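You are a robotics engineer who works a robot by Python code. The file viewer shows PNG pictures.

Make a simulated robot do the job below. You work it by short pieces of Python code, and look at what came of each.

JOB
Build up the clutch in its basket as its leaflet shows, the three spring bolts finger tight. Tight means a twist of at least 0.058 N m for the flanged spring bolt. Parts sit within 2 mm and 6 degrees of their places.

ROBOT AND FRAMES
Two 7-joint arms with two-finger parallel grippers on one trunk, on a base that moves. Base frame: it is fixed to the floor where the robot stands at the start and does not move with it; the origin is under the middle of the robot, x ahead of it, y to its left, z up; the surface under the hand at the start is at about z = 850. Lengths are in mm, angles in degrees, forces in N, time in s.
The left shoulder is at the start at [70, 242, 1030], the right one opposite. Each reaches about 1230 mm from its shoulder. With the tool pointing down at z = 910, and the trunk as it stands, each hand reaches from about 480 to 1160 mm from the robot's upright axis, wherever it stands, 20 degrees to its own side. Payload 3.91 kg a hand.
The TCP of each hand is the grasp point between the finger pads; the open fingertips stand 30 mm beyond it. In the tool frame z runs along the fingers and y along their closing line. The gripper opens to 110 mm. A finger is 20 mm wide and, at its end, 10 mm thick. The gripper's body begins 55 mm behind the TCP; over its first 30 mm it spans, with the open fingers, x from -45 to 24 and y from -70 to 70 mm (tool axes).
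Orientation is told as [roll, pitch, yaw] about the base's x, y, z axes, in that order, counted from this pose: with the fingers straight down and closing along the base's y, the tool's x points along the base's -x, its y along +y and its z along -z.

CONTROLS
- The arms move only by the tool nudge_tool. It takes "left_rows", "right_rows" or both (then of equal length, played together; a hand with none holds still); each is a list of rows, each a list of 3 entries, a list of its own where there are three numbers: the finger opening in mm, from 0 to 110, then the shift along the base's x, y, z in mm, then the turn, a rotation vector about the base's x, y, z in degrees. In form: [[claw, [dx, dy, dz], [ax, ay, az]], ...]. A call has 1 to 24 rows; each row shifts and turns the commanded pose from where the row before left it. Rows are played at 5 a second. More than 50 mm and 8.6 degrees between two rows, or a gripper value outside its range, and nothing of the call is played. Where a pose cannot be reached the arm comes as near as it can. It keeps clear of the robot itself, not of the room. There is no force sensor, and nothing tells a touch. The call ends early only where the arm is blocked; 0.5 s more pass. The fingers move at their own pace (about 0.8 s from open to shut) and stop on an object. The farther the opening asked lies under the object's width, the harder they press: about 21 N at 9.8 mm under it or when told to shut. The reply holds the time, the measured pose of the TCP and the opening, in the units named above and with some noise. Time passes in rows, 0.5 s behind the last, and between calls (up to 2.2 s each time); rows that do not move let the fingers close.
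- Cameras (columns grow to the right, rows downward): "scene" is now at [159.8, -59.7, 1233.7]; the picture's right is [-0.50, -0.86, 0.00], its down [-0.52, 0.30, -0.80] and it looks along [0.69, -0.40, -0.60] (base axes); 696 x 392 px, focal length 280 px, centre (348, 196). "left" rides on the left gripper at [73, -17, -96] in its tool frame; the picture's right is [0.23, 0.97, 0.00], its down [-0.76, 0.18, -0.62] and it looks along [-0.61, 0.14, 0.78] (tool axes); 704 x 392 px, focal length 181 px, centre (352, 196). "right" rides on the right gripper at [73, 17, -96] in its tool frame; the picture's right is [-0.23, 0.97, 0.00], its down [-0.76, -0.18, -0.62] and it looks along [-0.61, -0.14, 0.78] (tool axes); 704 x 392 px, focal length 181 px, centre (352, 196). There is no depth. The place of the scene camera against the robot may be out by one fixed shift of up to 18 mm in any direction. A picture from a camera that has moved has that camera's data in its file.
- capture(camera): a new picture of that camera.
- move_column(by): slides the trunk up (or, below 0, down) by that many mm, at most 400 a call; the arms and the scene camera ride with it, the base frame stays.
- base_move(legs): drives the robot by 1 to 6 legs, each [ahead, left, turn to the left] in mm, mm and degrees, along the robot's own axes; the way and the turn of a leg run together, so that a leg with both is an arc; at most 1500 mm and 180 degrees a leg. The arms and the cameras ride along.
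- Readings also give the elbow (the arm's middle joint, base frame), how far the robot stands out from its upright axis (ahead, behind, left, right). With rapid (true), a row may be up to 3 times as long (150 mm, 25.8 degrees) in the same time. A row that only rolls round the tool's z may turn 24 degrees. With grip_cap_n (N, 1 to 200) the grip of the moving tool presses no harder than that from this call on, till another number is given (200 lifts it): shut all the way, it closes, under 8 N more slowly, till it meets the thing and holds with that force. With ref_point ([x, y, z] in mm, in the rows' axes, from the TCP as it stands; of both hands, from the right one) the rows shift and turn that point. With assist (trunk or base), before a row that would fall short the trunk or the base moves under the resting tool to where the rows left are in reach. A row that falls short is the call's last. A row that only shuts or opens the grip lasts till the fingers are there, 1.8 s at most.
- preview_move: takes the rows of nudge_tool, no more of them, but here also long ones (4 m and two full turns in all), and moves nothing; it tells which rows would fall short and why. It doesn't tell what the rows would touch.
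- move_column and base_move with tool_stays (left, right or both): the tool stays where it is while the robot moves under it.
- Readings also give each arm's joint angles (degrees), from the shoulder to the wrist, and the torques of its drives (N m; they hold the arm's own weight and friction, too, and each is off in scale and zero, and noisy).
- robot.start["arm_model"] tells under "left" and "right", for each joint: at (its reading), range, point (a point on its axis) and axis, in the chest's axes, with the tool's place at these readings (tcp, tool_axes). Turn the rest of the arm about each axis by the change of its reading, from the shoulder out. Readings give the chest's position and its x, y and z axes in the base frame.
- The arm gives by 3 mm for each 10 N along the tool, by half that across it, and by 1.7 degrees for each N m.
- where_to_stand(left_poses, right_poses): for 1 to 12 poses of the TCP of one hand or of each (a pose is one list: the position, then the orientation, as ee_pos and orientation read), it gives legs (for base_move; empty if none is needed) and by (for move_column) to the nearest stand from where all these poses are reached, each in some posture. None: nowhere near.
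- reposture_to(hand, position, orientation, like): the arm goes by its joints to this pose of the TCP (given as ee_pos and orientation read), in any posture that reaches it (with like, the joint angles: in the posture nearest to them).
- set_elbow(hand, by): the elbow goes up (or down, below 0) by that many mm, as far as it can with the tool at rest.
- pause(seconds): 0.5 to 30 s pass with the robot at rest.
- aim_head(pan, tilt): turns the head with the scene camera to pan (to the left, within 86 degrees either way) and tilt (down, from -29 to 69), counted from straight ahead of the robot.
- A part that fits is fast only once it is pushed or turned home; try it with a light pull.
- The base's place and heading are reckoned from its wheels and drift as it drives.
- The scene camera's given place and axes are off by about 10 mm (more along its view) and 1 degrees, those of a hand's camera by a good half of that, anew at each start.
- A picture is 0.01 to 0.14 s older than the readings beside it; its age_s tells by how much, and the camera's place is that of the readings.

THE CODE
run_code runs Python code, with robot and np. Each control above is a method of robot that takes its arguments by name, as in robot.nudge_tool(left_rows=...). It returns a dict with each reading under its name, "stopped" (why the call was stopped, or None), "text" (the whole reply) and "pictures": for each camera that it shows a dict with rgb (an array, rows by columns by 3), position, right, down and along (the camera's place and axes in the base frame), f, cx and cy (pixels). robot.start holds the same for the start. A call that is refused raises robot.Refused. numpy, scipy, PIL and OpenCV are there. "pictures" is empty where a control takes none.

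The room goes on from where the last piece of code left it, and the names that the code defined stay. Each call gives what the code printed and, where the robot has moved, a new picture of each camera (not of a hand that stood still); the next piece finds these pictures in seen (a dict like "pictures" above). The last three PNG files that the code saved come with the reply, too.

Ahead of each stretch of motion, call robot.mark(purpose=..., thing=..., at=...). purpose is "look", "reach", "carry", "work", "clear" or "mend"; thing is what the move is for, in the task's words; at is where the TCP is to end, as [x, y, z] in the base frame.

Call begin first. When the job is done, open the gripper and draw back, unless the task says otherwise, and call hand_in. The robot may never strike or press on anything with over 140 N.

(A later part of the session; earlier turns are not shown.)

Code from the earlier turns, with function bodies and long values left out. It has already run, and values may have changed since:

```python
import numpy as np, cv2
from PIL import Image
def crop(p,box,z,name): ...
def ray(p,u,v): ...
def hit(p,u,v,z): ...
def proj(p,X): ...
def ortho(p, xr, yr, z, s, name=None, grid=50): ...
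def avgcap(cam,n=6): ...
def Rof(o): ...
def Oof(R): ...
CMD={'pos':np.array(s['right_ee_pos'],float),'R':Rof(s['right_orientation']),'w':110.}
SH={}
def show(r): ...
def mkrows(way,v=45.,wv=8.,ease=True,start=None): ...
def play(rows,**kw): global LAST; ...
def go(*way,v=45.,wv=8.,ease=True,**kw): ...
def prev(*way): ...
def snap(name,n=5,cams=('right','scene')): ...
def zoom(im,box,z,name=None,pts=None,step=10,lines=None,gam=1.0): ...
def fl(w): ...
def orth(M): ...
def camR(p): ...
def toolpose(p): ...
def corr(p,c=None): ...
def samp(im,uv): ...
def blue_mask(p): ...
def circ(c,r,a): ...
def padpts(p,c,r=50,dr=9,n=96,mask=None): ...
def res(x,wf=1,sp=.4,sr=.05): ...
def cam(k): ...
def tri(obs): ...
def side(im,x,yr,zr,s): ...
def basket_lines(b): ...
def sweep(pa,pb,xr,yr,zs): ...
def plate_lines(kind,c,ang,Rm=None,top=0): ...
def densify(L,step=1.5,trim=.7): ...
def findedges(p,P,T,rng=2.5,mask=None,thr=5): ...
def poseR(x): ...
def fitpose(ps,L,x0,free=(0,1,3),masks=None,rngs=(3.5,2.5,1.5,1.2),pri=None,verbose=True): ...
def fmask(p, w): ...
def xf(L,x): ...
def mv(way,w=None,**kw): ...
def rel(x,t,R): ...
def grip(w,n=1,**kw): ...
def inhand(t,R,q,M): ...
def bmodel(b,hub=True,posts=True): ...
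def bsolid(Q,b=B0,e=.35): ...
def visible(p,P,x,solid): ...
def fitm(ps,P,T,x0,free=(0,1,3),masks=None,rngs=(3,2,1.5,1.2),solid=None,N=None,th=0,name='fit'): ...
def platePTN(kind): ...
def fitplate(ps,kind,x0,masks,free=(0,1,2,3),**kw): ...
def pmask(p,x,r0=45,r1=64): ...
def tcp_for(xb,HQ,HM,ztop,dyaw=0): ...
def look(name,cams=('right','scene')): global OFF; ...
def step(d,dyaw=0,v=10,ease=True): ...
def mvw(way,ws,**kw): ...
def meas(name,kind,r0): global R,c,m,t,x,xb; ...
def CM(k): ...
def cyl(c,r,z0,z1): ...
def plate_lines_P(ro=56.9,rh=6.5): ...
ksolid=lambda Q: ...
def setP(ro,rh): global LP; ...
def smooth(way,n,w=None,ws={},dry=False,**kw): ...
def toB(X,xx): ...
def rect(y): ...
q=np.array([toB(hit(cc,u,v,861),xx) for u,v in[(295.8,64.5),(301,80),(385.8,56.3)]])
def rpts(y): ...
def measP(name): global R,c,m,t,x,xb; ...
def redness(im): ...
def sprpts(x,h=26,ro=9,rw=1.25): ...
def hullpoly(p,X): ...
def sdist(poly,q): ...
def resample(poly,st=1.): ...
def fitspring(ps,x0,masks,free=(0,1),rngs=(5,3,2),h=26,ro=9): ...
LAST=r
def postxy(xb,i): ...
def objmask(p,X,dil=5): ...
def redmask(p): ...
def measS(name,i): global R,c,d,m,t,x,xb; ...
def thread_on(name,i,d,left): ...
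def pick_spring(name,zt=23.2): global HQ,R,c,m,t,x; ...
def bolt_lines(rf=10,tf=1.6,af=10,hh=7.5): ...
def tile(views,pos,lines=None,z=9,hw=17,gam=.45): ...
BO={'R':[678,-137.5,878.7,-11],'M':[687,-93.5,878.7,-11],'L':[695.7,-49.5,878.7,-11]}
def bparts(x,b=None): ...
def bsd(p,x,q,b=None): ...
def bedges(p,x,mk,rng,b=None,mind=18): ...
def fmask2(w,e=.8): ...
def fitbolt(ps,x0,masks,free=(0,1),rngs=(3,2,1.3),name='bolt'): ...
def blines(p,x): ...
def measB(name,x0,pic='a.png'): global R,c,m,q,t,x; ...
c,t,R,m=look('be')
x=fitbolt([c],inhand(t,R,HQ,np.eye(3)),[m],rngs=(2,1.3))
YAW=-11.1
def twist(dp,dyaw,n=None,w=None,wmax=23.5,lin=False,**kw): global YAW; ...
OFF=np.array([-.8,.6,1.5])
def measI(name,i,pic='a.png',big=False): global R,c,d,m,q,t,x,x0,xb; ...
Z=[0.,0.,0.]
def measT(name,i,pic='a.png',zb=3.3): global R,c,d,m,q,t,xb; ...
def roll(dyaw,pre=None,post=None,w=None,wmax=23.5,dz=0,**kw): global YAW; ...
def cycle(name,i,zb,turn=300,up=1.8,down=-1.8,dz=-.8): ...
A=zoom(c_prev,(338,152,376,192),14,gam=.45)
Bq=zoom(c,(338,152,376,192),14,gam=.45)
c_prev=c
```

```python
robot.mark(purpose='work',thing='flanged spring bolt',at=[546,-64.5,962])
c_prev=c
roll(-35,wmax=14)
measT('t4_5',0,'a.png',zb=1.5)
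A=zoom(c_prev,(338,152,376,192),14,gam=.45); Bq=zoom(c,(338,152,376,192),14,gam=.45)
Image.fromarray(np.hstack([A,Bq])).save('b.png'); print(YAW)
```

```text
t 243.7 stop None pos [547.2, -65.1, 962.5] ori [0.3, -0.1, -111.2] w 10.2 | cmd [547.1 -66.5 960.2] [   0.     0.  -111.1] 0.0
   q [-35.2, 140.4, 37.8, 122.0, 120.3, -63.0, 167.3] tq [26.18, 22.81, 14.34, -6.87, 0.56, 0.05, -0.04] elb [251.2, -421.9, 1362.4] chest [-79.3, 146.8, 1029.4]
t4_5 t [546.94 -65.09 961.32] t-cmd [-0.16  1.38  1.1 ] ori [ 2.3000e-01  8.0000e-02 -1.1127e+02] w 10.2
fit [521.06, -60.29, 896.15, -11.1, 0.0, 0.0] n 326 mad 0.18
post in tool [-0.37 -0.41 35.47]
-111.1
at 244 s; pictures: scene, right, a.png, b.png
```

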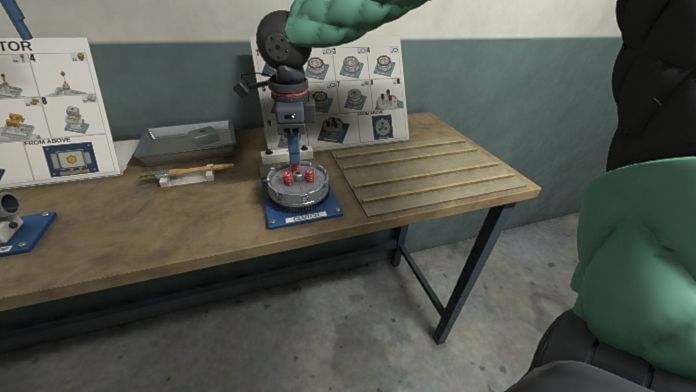

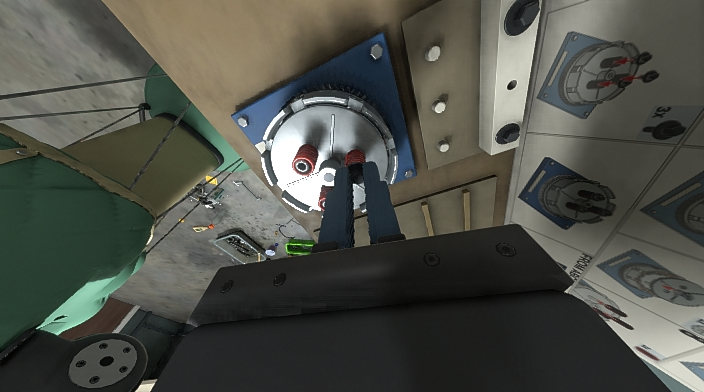

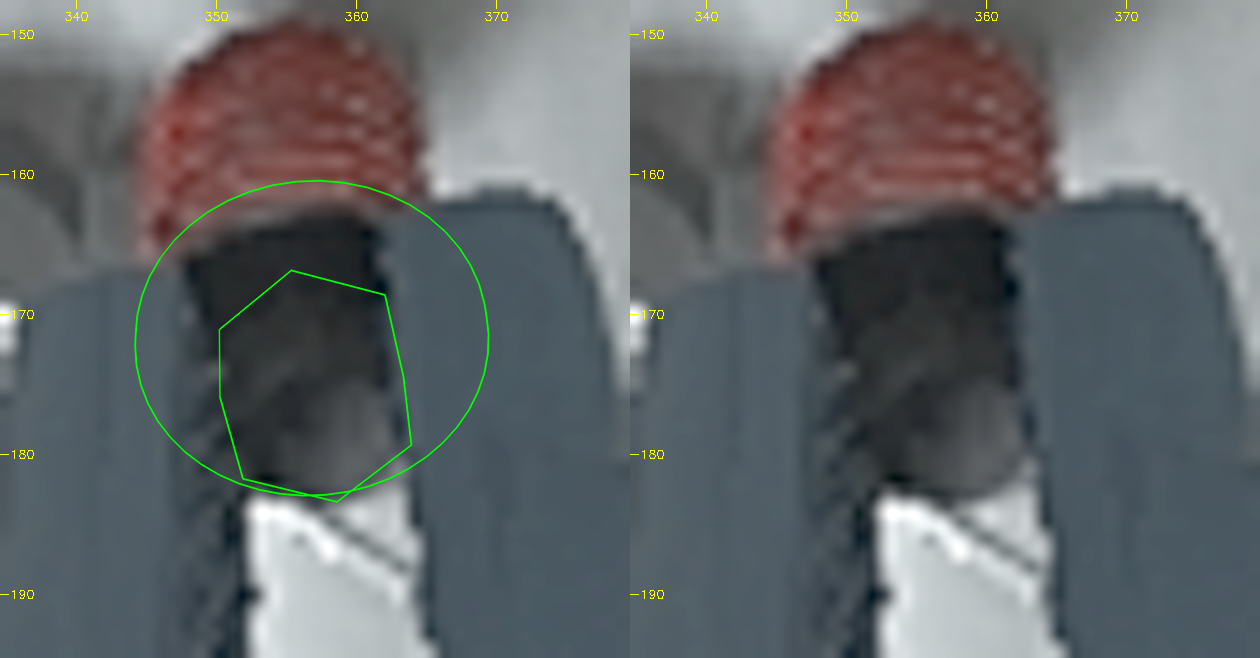

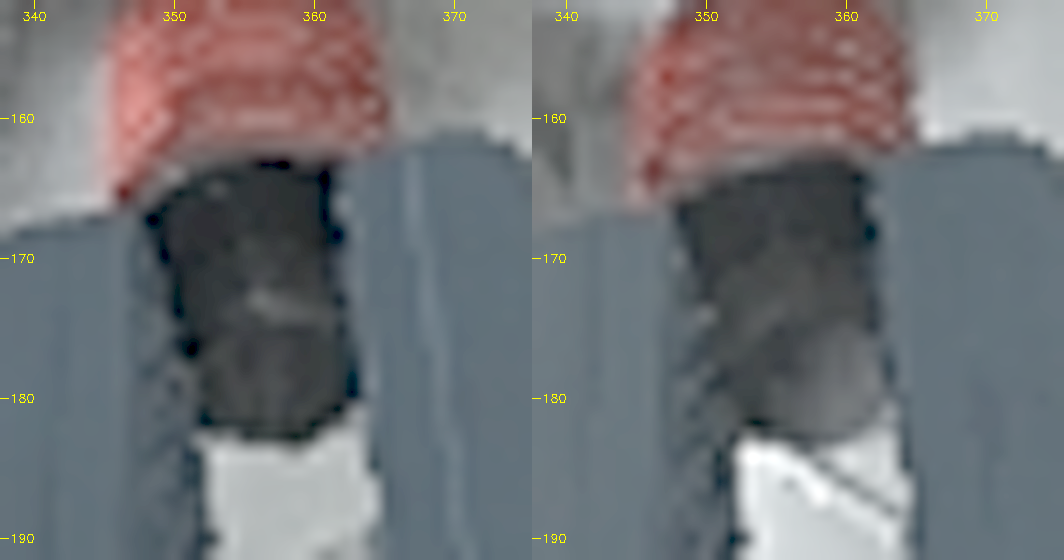

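```python
robot.mark(purpose='work',thing='flanged spring bolt',at=[546,-64.5,962])
roll(300,pre=[[19.,[0,0,1.5],Z],[19.,[0,0,1.5],Z]],w=19)
measT('t5_0',0,'a.png',zb=1.2)
print(YAW)
```

```text
t 247.3 stop None pos [546.2, -64.5, 966.1] ori [0.4, -0.4, -170.8] w 19.4 | cmd [547.1 -66.5 963.2] [   0.     0.  -171.1] 19.0
   q [-53.9, 129.4, 62.7, 121.6, 109.6, -80.6, -125.2] tq [27.74, 17.53, 19.87, -5.81, -0.24, 0.32, 0.22] elb [288.6, -490.5, 1234.6] chest [-79.6, 146.8, 1029.3]
t5_0 t [546.01 -64.89 965.3 ] t-cmd [-1.09  1.58  2.08] ori [   0.22   -0.29 -170.91] w 19.4
fit [520.17, -59.83, 895.79, -11.1, 0.0, 0.0] n 278 mad 0.2
post in tool [-0.11 -0.26 39.81]
188.9
at 247 s; pictures: scene, right, a.png
```

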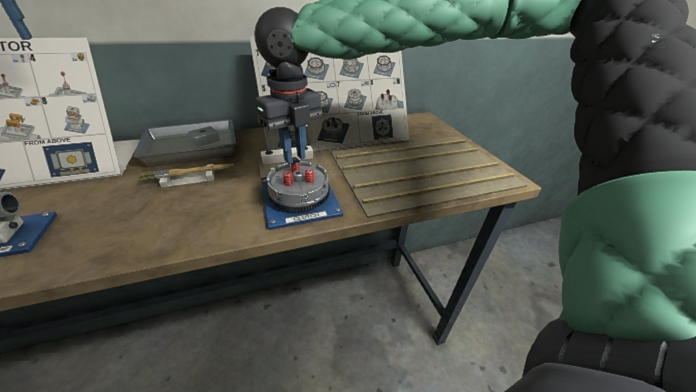

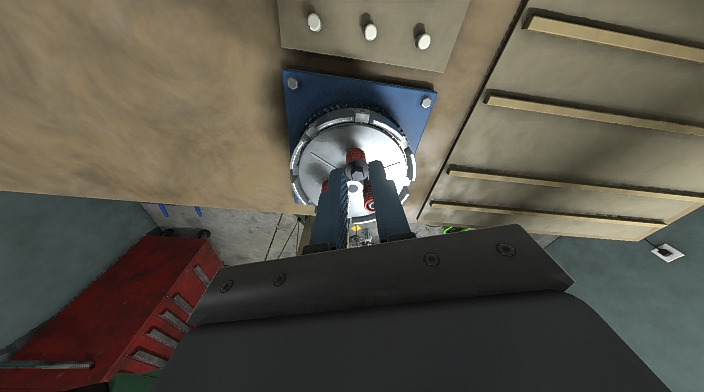

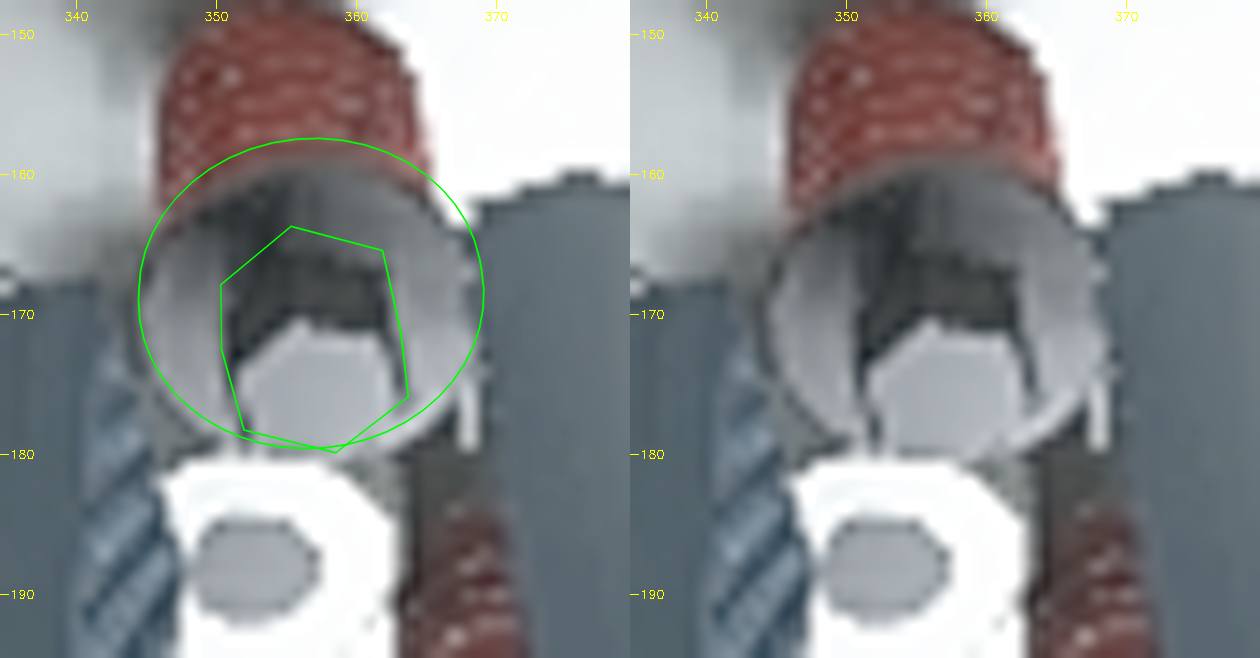

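```python
robot.mark(purpose='work',thing='flanged spring bolt',at=[546,-64.5,962])
play([[19.,[0,0,-2.0],Z],[12.,[0,0,-1.3],Z],[0.,Z,Z],[0.,Z,Z],[0.,Z,Z]])
measT('t5_1',0,'b.png',zb=1.2); c_prev=c
if LAST['right_width']<10.9:
    roll(-150,wmax=21,dz=-.2)
    measT('t5_2',0,'a.png',zb=1.0)
```

```text
t 249.0 stop None pos [545.0, -63.8, 960.7] ori [0.1, -0.5, -170.8] w 10.2 | cmd [547.1 -66.5 959.9] [   0.     0.  -171.1] 0.0
   q [-50.8, 130.5, 58.5, 121.7, 110.9, -77.9, -126.1] tq [28.93, 18.74, 19.04, -8.2, -0.4, -0.01, 0.15] elb [282.4, -484.5, 1249.9] chest [-79.3, 146.7, 1029.0]
t5_1 t [546.13 -64.34 960.62] t-cmd [-0.97  2.13  0.7 ] ori [ 7.0000e-02 -2.9000e-01 -1.7088e+02] w 10.2
fit [520.12, -59.01, 895.06, -11.1, 0.0, 0.0] n 284 mad 0.22
post in tool [-0.26 -0.45 35.86]
t 251.2 stop None pos [546.1, -65.3, 960.9] ori [0.1, -0.5, 38.9] w 10.2 | cmd [547.1 -66.5 959.7] [ 0.   0.  38.9] 0.0
   q [-38.7, 137.2, 42.6, 122.1, 117.2, -66.3, 19.4] tq [27.66, 22.18, 18.03, -8.02, 0.7, -0.14, -0.15] elb [258.9, -445.2, 1338.6] chest [-80.4, 148.2, 1029.6]
t5_2 t [546.81 -64.8  961.13] t-cmd [-0.29  1.67  1.41] ori [ 0.06 -0.53 38.86] w 10.2
fit [522.33, -59.33, 895.78, -11.1, 0.0, 0.0] n 428 mad 0.28
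post in tool [-0.76 -0.32 35.65]
at 251 s; pictures: scene, right, b.png, a.png
```

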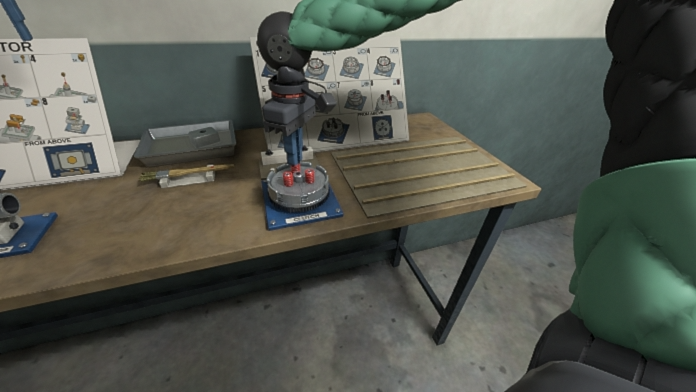

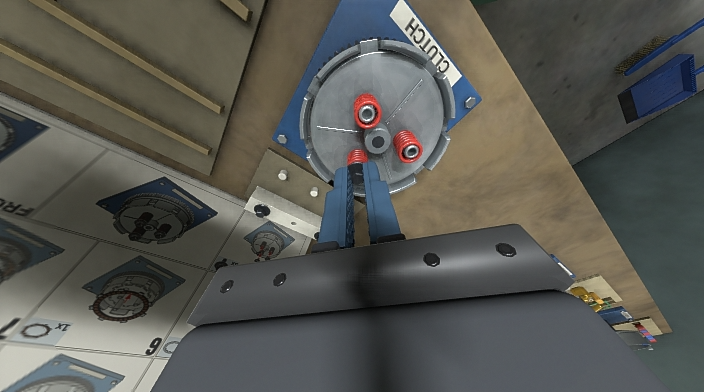

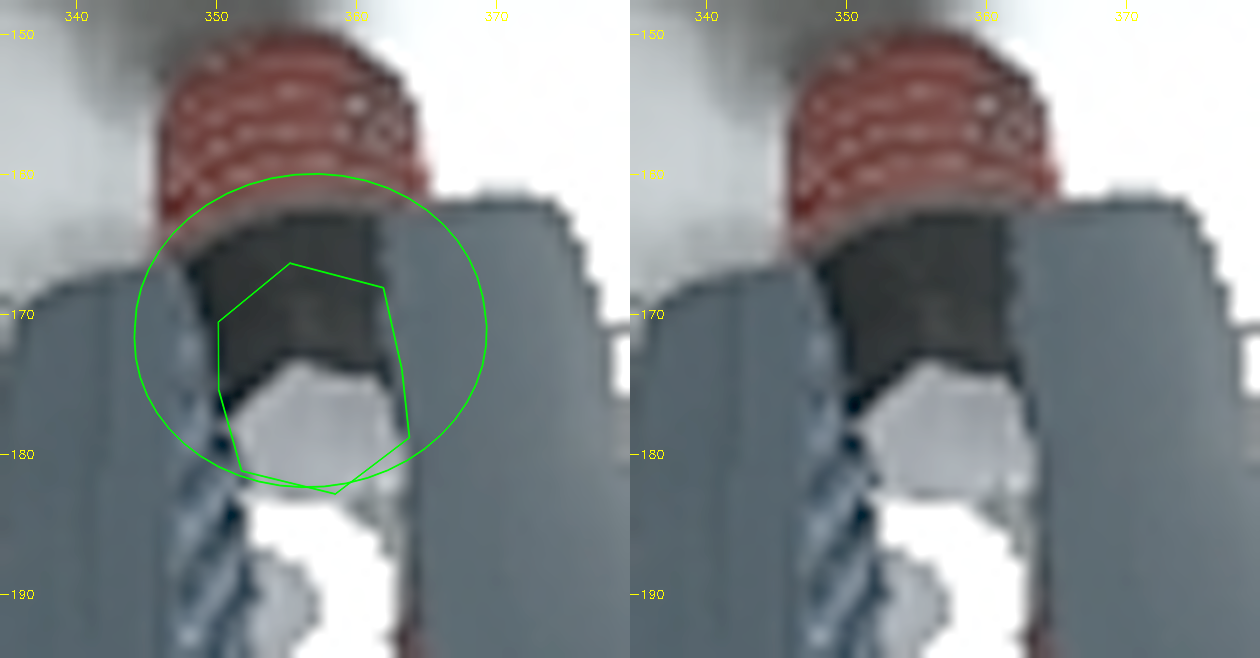

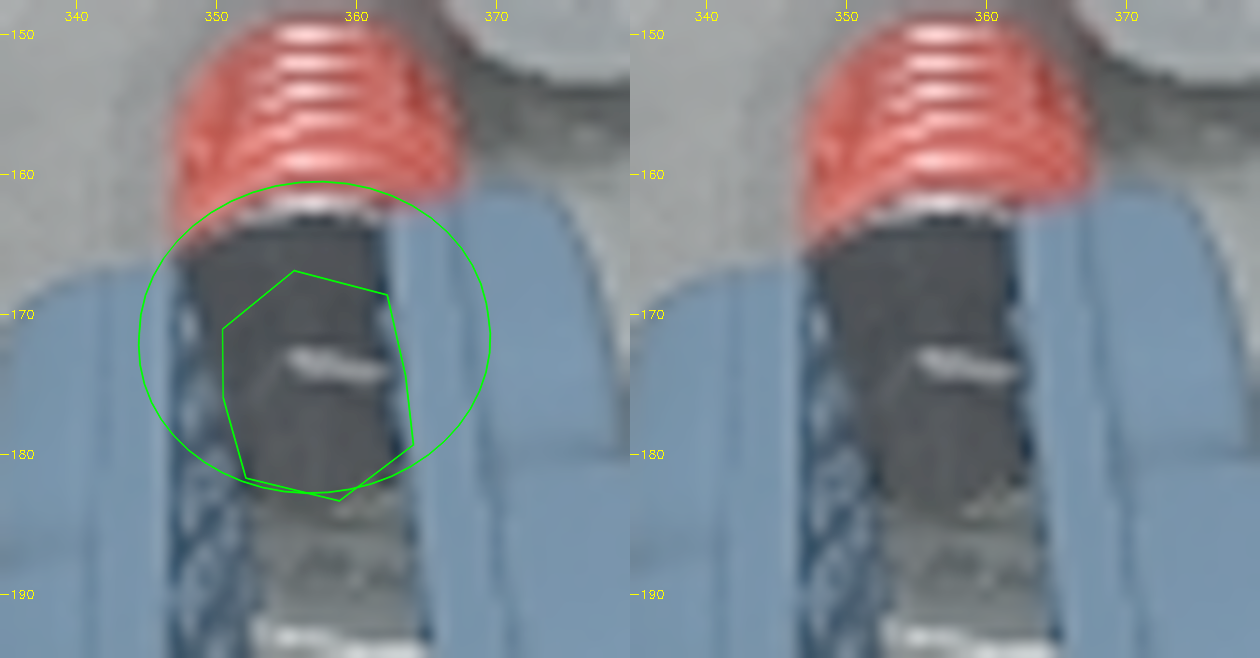

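```python
c_prev=c
roll(-150,wmax=21,dz=-.2)
measT('t5_3',0,'a.png',zb=0.7); print(YAW)
```

```text
t 253.4 stop None pos [545.9, -65.1, 960.8] ori [0.3, -0.3, -111.2] w 10.4 | cmd [547.1 -66.5 959.5] [   0.     0.  -111.1] 0.0
   q [-35.9, 140.1, 38.6, 121.9, 119.8, -63.8, 167.6] tq [27.38, 22.17, 17.06, -11.02, -0.4, 0.33, 0.29] elb [256.8, -423.5, 1359.6] chest [-81.1, 147.3, 1028.9]
t5_3 t [546.39 -64.58 960.46] t-cmd [-0.71  1.89  0.94] ori [   0.22   -0.3  -111.14] w 10.4
fit [520.12, -60.66, 895.56, -11.1, 0.0, 0.0] n 329 mad 0.22
post in tool [-1.09 -0.45 35.21]
-111.1
at 253 s; pictures: scene, right, a.png
```

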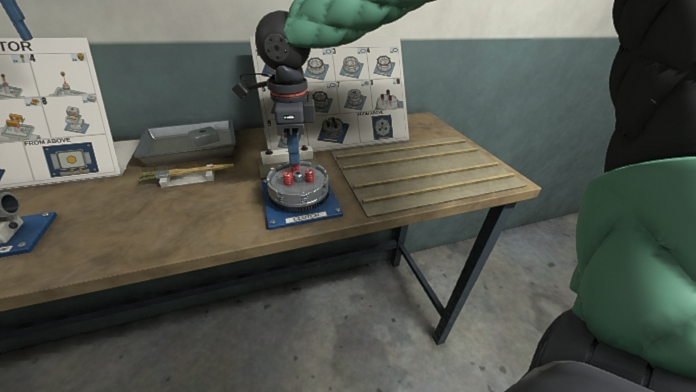

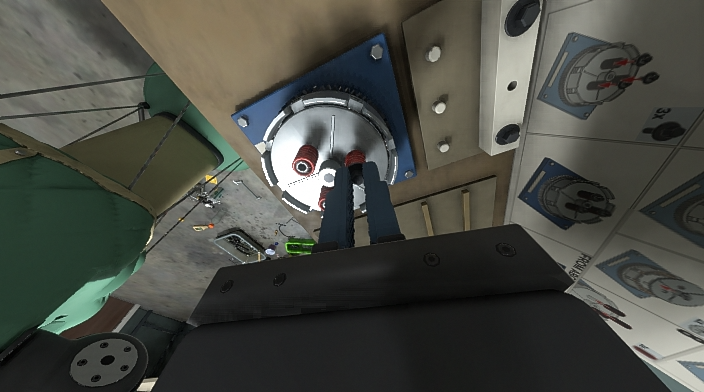

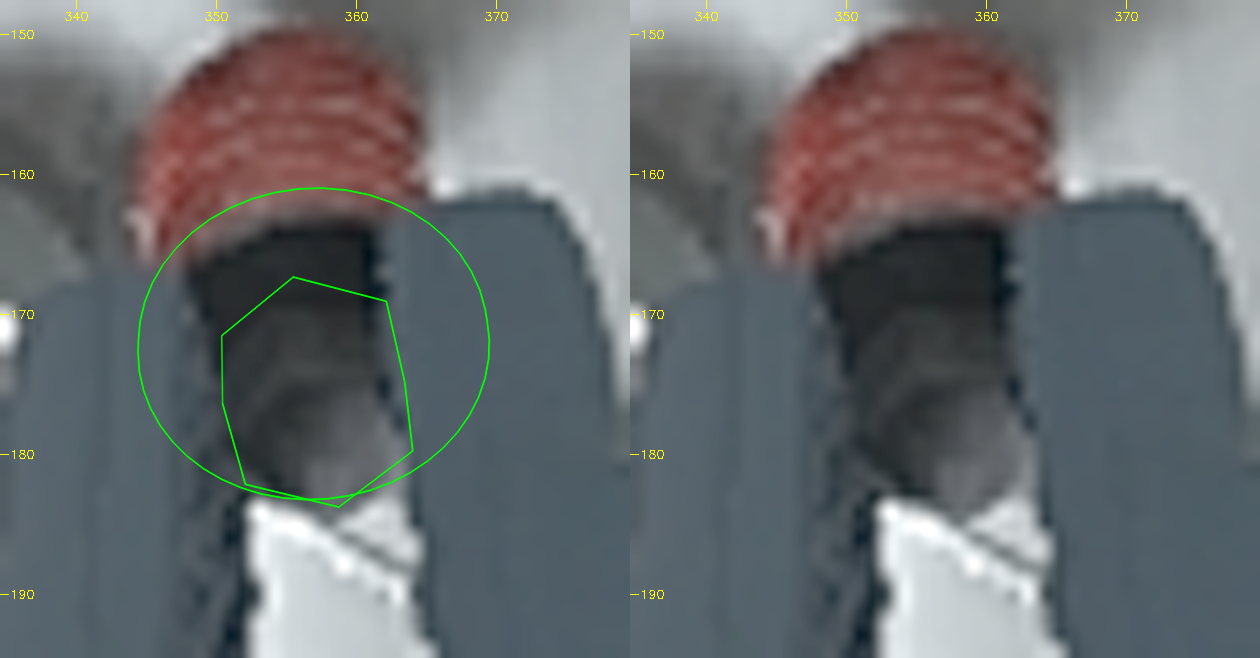

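```python
print([k for k in SH.keys()][-12:] if isinstance(SH,dict) else type(SH))
def cmp(keys,name='b.png',box=(340,155,374,192),z=14,lo=20,hi=130):
    out=[]
    for k in keys:
        im=SH[k]['right']['rgb'].astype(np.float32)
        im=np.clip((im-lo)/(hi-lo),0,1)**.7*255
        out.append(zoom(im.astype(np.uint8),box,z))
    Image.fromarray(np.hstack(out)).save(name)
cmp(['t4_1','t4_5','t5_3'],lo=0,hi=70)
```

```text
['bp1', 'bp2', 't4_0', 't4_1', 't4_2', 't4_3', 't4_4', 't4_5', 't5_0', 't5_1', 't5_2', 't5_3']
at 253 s; pictures: b.png
```

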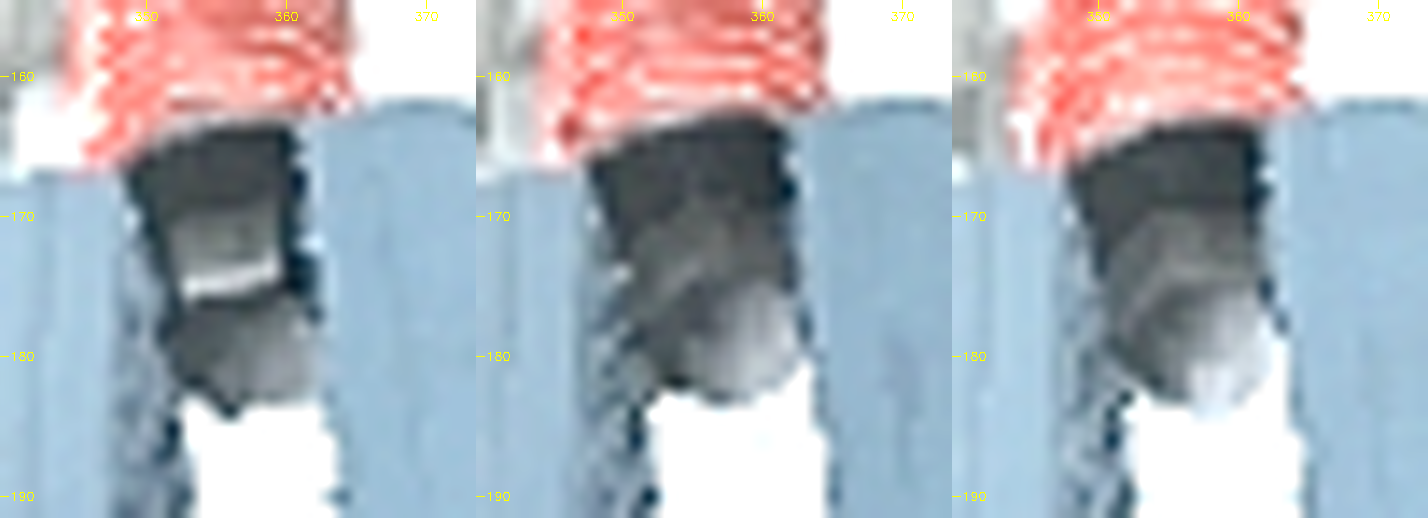

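```python
robot.mark(purpose='work',thing='flanged spring bolt',at=[546,-64.5,962])
roll(192,pre=[[19.,[0,0,1.5],Z],[19.,[0,0,1.5],Z]],w=19)
measT('t6_0',0,'a.png',zb=1.2)
print(YAW)
```

```text
t 256.3 stop None pos [546.3, -63.8, 963.2] ori [0.2, -0.2, 81.3] w 19.0 | cmd [547.1 -66.5 962.5] [ 0.   0.  80.9] 19.0
   q [-50.7, 130.4, 58.6, 121.7, 110.9, -77.7, -18.3] tq [27.93, 19.3, 19.32, -7.76, 0.11, 0.52, 0.26] elb [282.3, -485.9, 1250.3] chest [-81.0, 146.9, 1029.3]
t6_0 t [546.71 -64.88 963.89] t-cmd [-0.39  1.59  1.37] ori [ 1.900e-01 -3.000e-02  8.124e+01] w 19.0
fit [521.52, -58.67, 894.91, -11.1, 0.0, 0.0] n 380 mad 0.23
post in tool [-1.22 -0.27 39.28]
80.9
at 256 s; pictures: scene, right, a.png
```

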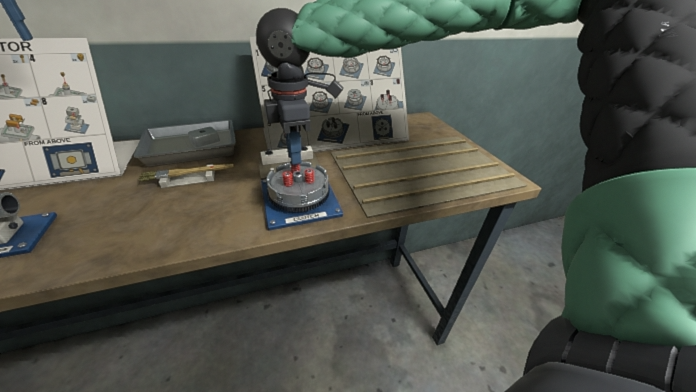

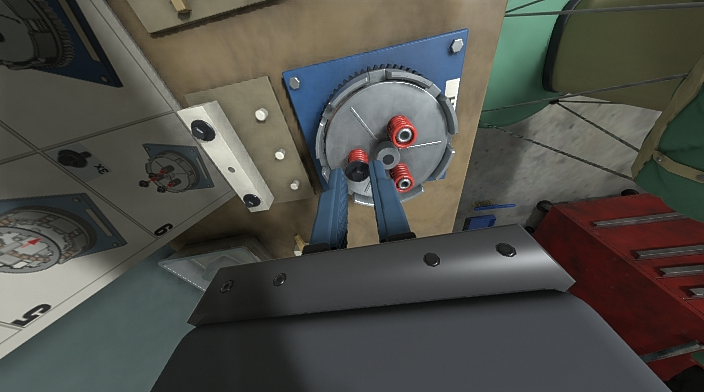

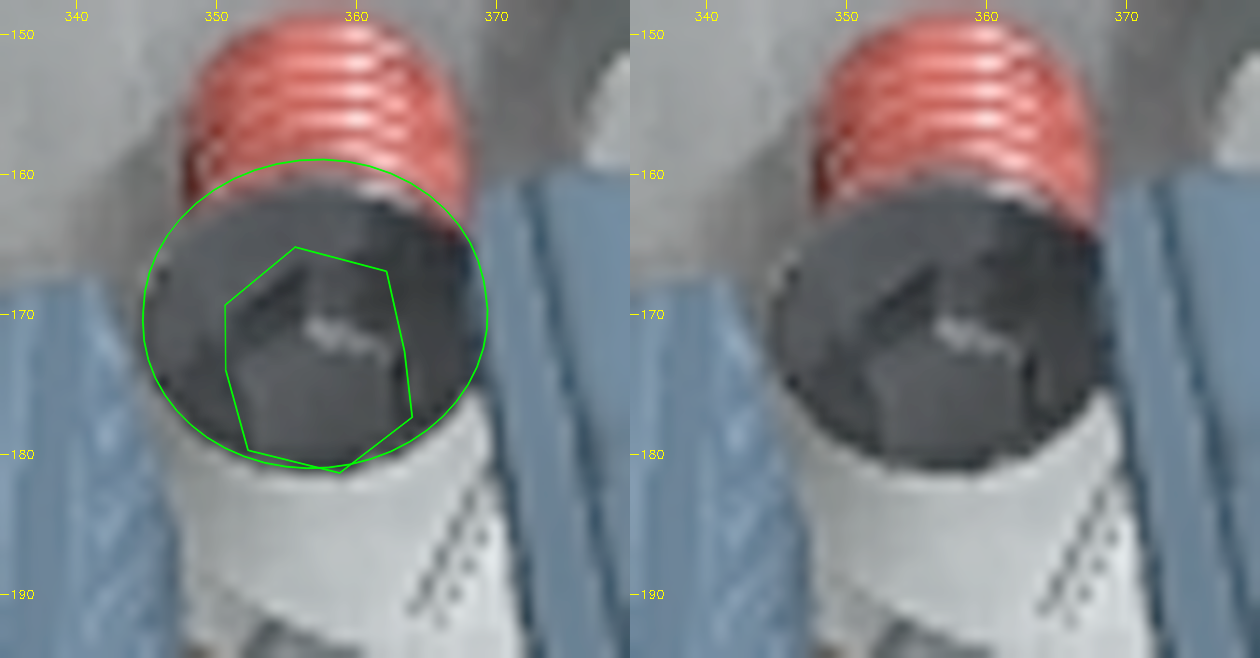

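```python
robot.mark(purpose='work',thing='flanged spring bolt',at=[546,-64.5,961])
play([[19.,[0,0,-1.8],Z],[12.,[0,0,-1.2],Z],[0.,Z,Z],[0.,Z,Z],[0.,Z,Z]])
measT('t6_1',0,'b.png',zb=1.2)
roll(-92,wmax=14)
measT('t6_2',0,'a.png',zb=1.2); print(YAW)
cmp(['t6_0','t6_1','t6_2'],'c.png',lo=0,hi=110)
```

```text
t 257.4 stop None pos [547.0, -63.0, 961.6] ori [0.3, -0.2, 81.3] w 10.2 | cmd [547.1 -66.5 959.5] [ 0.   0.  80.9] 0.0
   q [-50.9, 130.4, 58.4, 121.7, 110.7, -77.4, -18.3] tq [26.9, 19.95, 17.86, -7.6, -0.26, 0.55, 0.21] elb [282.5, -488.0, 1251.4] chest [-81.6, 147.1, 1029.3]
t6_1 t [547.51 -63.81 960.93] t-cmd [0.41 2.66 1.41] ori [ 2.70e-01 -4.00e-02  8.12e+01] w 10.2
fit [523.03, -60.91, 898.33, -11.1, 0.0, 0.0] n 290 mad 0.38
post in tool [ 1.95 -1.49 32.89]
t 259.5 stop None pos [546.6, -62.9, 961.4] ori [0.4, -0.4, -10.9] w 9.3 | cmd [547.1 -66.5 959.5] [  0.    0.  -11.1] 0.0
   q [-42.6, 134.5, 47.6, 122.1, 114.5, -70.0, 71.2] tq [25.94, 22.19, 17.95, -8.98, -0.02, 0.45, -0.01] elb [267.4, -461.5, 1308.1] chest [-81.4, 147.6, 1030.9]
t6_2 t [546.24 -63.77 961.26] t-cmd [-0.86  2.7   1.74] ori [  0.27  -0.23 -10.99] w 9.3
fit [521.86, -59.25, 895.9, -11.1, 0.0, 0.0] n 419 mad 0.3
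post in tool [-1.07 -0.42 35.66]
-11.099999999999994
at 259 s; pictures: scene, right, b.png, a.png, c.png
```

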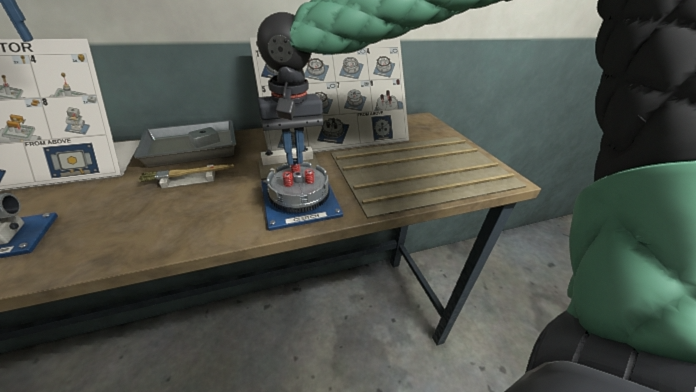

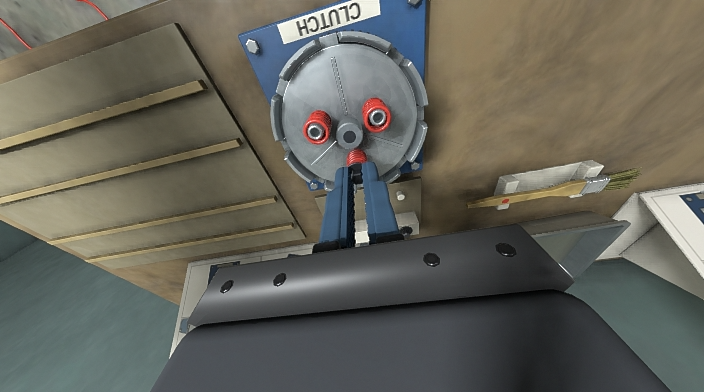

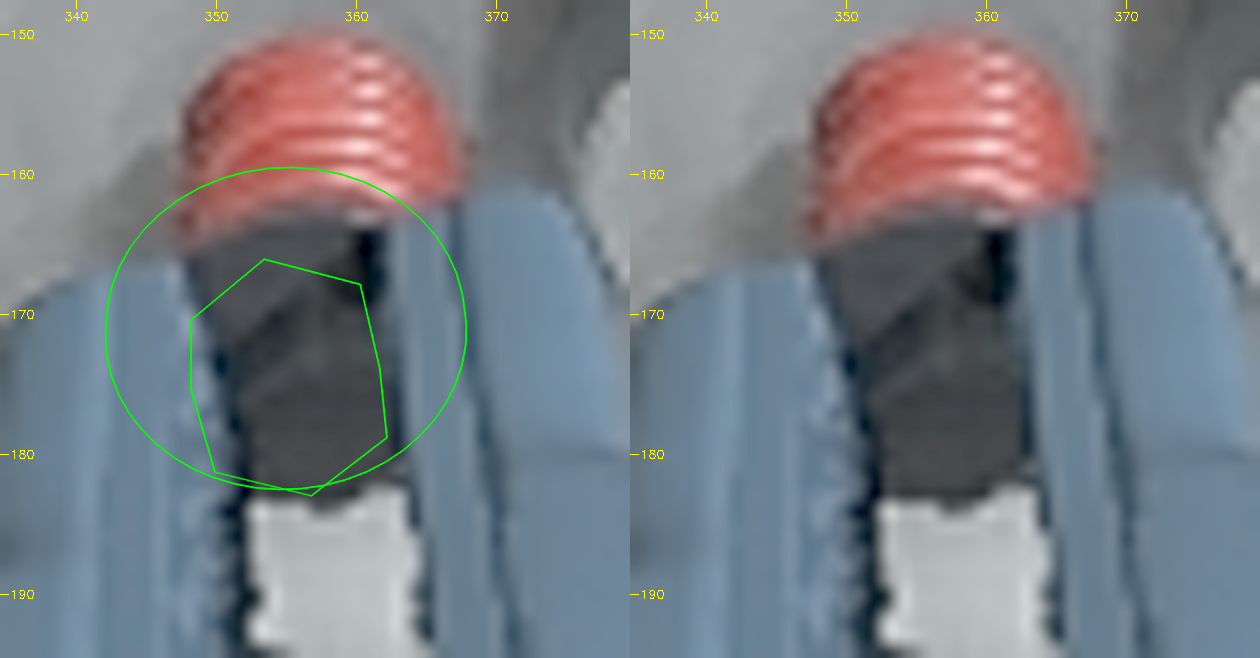

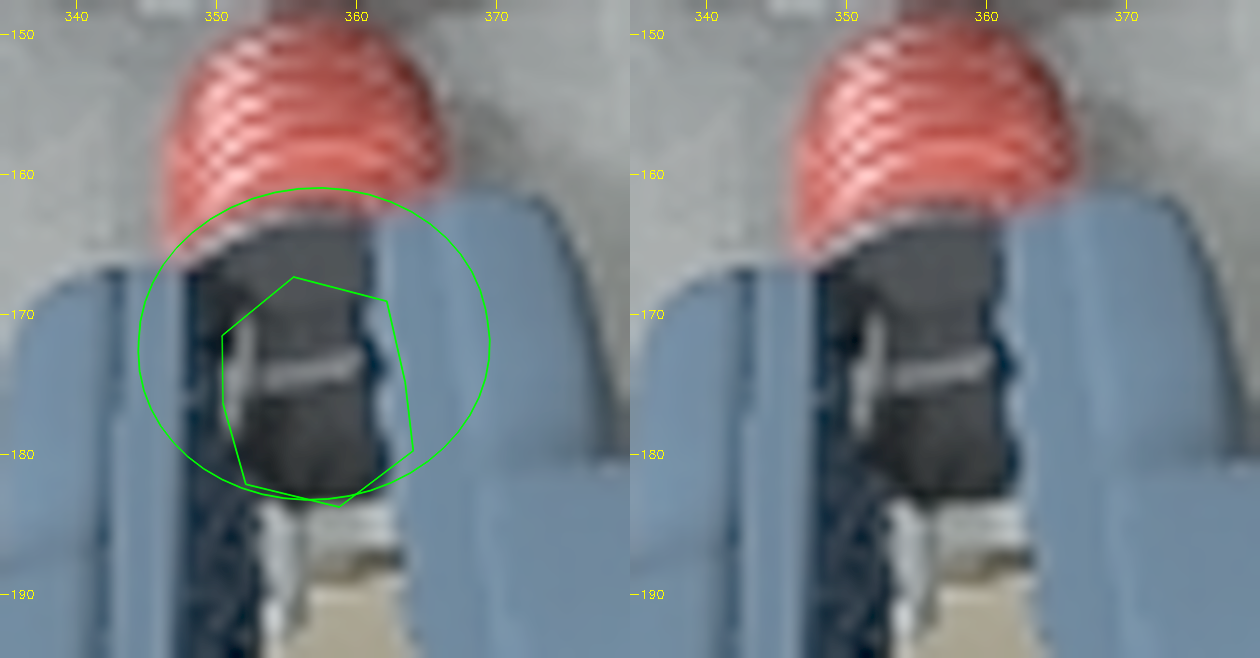

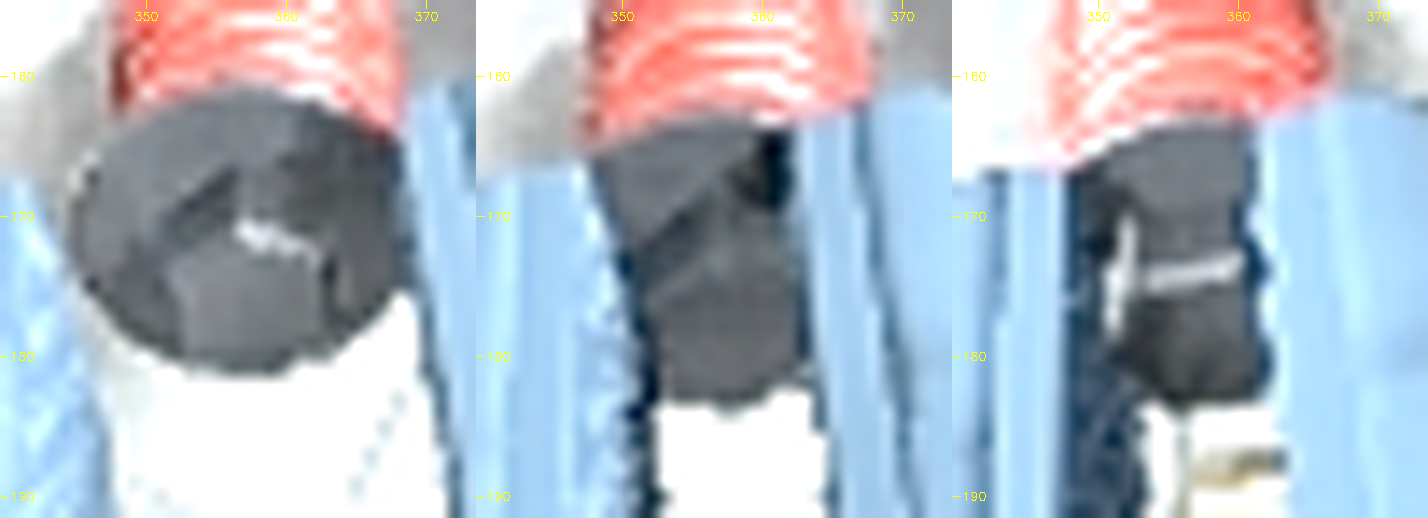

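```python
print(BO, CMD['pos'], OFF)
OFF=np.array([-.8,1.2,1.5])
bR=np.array(BO['R'][:3])+[.7,.3,0]
tgt=np.array([bR[0]-.6,bR[1]+.6,922.])
robot.mark(purpose='clear',thing='flanged spring bolt',at=[548,-66,982])
play([[20.,Z,Z],[20.,[0,0,3.],Z],[20.,[0,0,9.],Z]])
measT('t6_3',0,'b.png',zb=1.2)
robot.mark(purpose='reach',thing='flanged spring bolt',at=[float(tgt[0]),float(tgt[1]),912.5])
smooth([((560,-72,984),-11.1),((640,-117,975),-11.1),((tgt[0]-2,tgt[1]+1,940),-11.1),(tgt,-11.1)],10)
measB('bR0',[bR[0],bR[1],bR[2],-11.1])
```

```text
{'R': array([ 678.75170911, -138.24854715,  878.22149906,  -11.        ,
          0.        ,    0.        ]), 'M': array([687.0983955 , -94.40173426, 878.40738175, -11.        ,
         0.        ,   0.        ]), 'L': array([696.46816155, -49.87643244, 878.05486216, -11.        ,
         0.        ,   0.        ])} [547.10092009 -66.47028296 959.51996563] [-0.8  0.6  1.5]
t 260.9 stop None pos [546.1, -64.2, 973.1] ori [0.2, 0.0, -10.8] w 20.1 | cmd [547.1 -66.5 971.5] [  0.    0.  -11.1] 20.0
   q [-41.8, 134.6, 48.1, 121.6, 115.9, -71.0, 70.6] tq [26.44, 21.96, 17.37, -9.53, -0.25, 0.29, 0.07] elb [266.4, -462.8, 1312.1] chest [-81.1, 147.4, 1030.9]
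t6_3 t [545.79 -64.25 973.3 ] t-cmd [-1.31  2.22  1.78] ori [  0.27   0.1  -11.13] w 20.1
fit [521.19, -60.28, 895.51, -11.1, 0.0, 0.0] n 432 mad 0.28
post in tool [-1.18 -1.07 48.08]
t 263.4 stop None pos [678.0, -137.5, 924.0] ori [0.2, 0.0, -10.8] w 20.1 | cmd [ 679.7 -138.5  920.5] [  0.    0.  -11.1] 20.0
   q [-50.7, 135.4, 46.4, 104.7, 113.6, -70.8, 56.5] tq [32.76, 20.69, 20.11, -7.76, -0.07, 0.24, 0.21] elb [309.0, -457.0, 1268.1] chest [-81.3, 147.6, 1029.7]
bR0 t [ 679.36 -138.15  923.6 ] t-cmd [-0.29  0.39  3.1 ] ori [  0.3    0.09 -11.1 ] w 20.1
bolt [680.06, -138.47, 878.22, -11.1, 0.0, 0.0] n 79 mad 0.1
  in tool [-0.81 -0.42 45.38] rel rpy [-0.3  -0.09  0.  ]
at 263 s; pictures: scene, right, b.png, a.png
```

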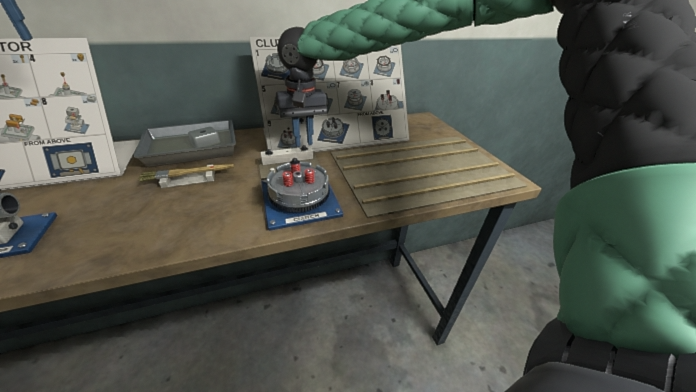

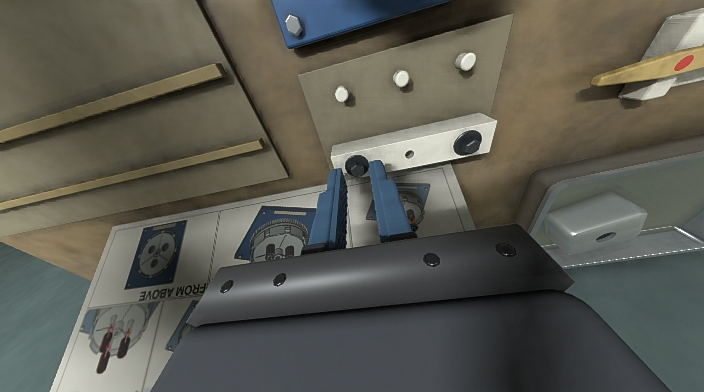

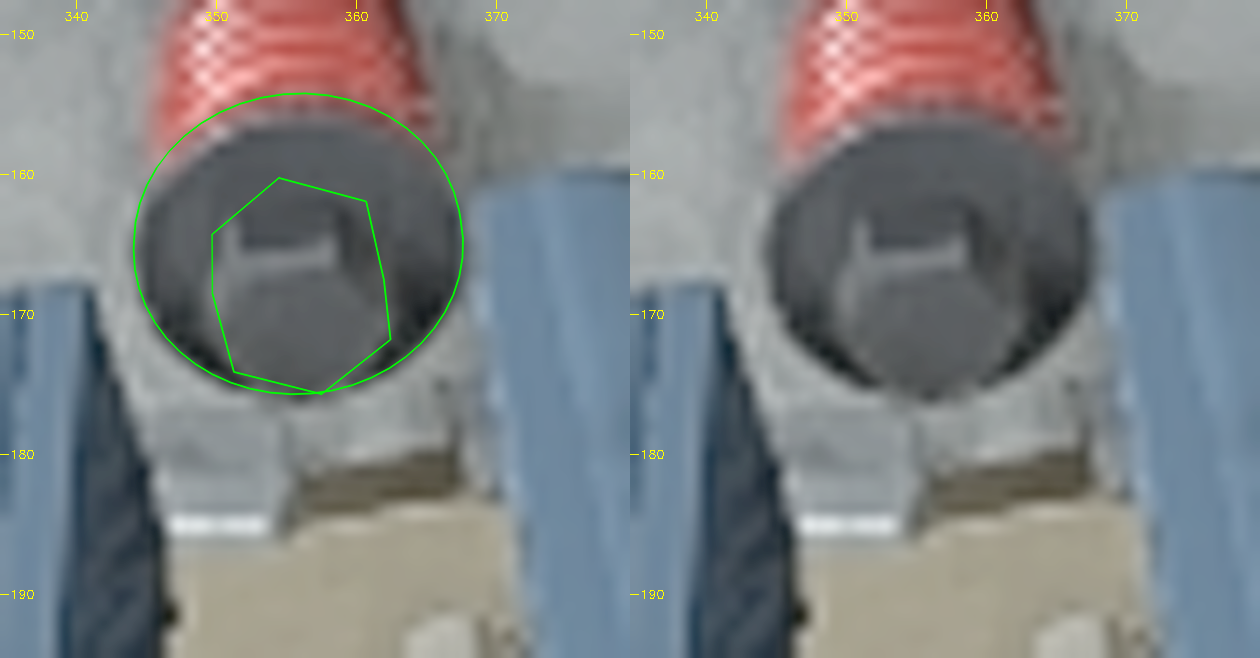

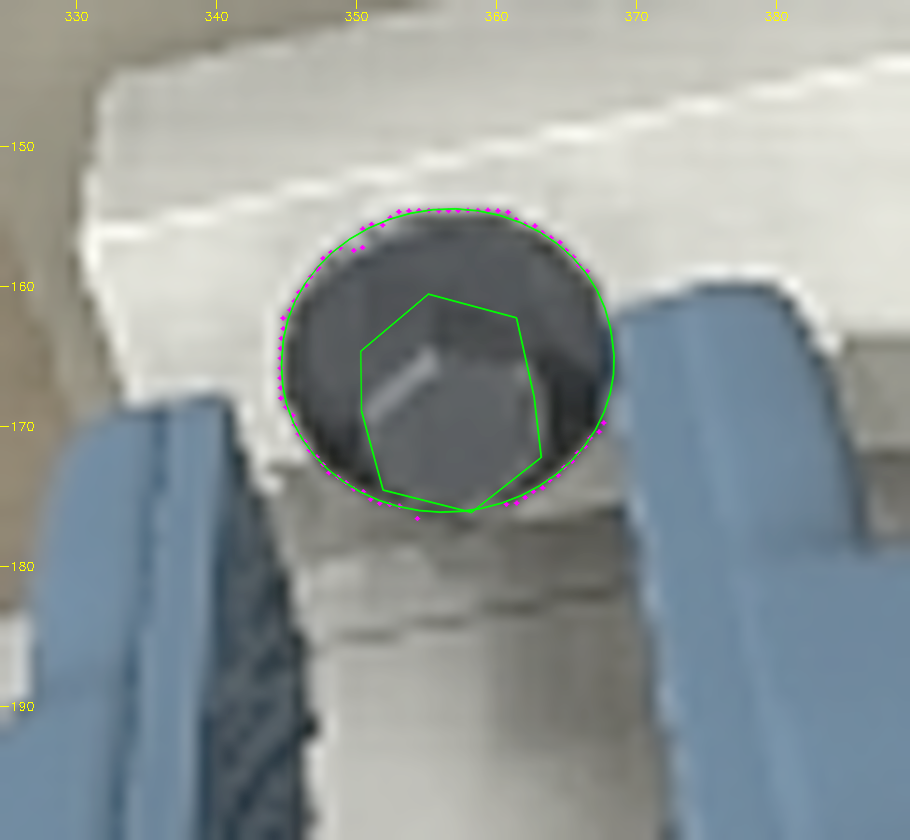

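```python
robot.mark(purpose='reach',thing='flanged spring bolt',at=[679.6,-138,912.3])
dl=R@(np.array(q)-[-.6,-.55,34.0]); print(dl)
dl[2]+=1.0
play([[17.,[float(a*k) for a in dl],Z] for k in(.35,.4,.25)])
measB('bR1',x[:4])
```

```text
[  0.23052253   0.14906223 -11.3754732 ]
t 264.4 stop None pos [678.9, -137.4, 913.0] ori [0.2, 0.0, -10.8] w 17.0 | cmd [ 679.9 -138.4  910.1] [  0.    0.  -11.1] 17.0
   q [-51.3, 135.5, 46.0, 104.9, 113.1, -69.8, 56.8] tq [31.85, 21.65, 19.21, -8.77, 0.04, 0.38, 0.16] elb [312.7, -453.8, 1264.3] chest [-81.4, 147.7, 1029.7]
bR1 t [ 679.02 -137.48  912.5 ] t-cmd [-0.86  0.92  2.38] ori [  0.3    0.16 -10.98] w 17.0
bolt [679.78, -138.59, 878.22, -11.1, 0.0, 0.0] n 39 mad 0.2
  in tool [-1.05 -1.12 34.27] rel rpy [-0.3  -0.16 -0.12]
at 264 s; pictures: scene, right, a.png
```

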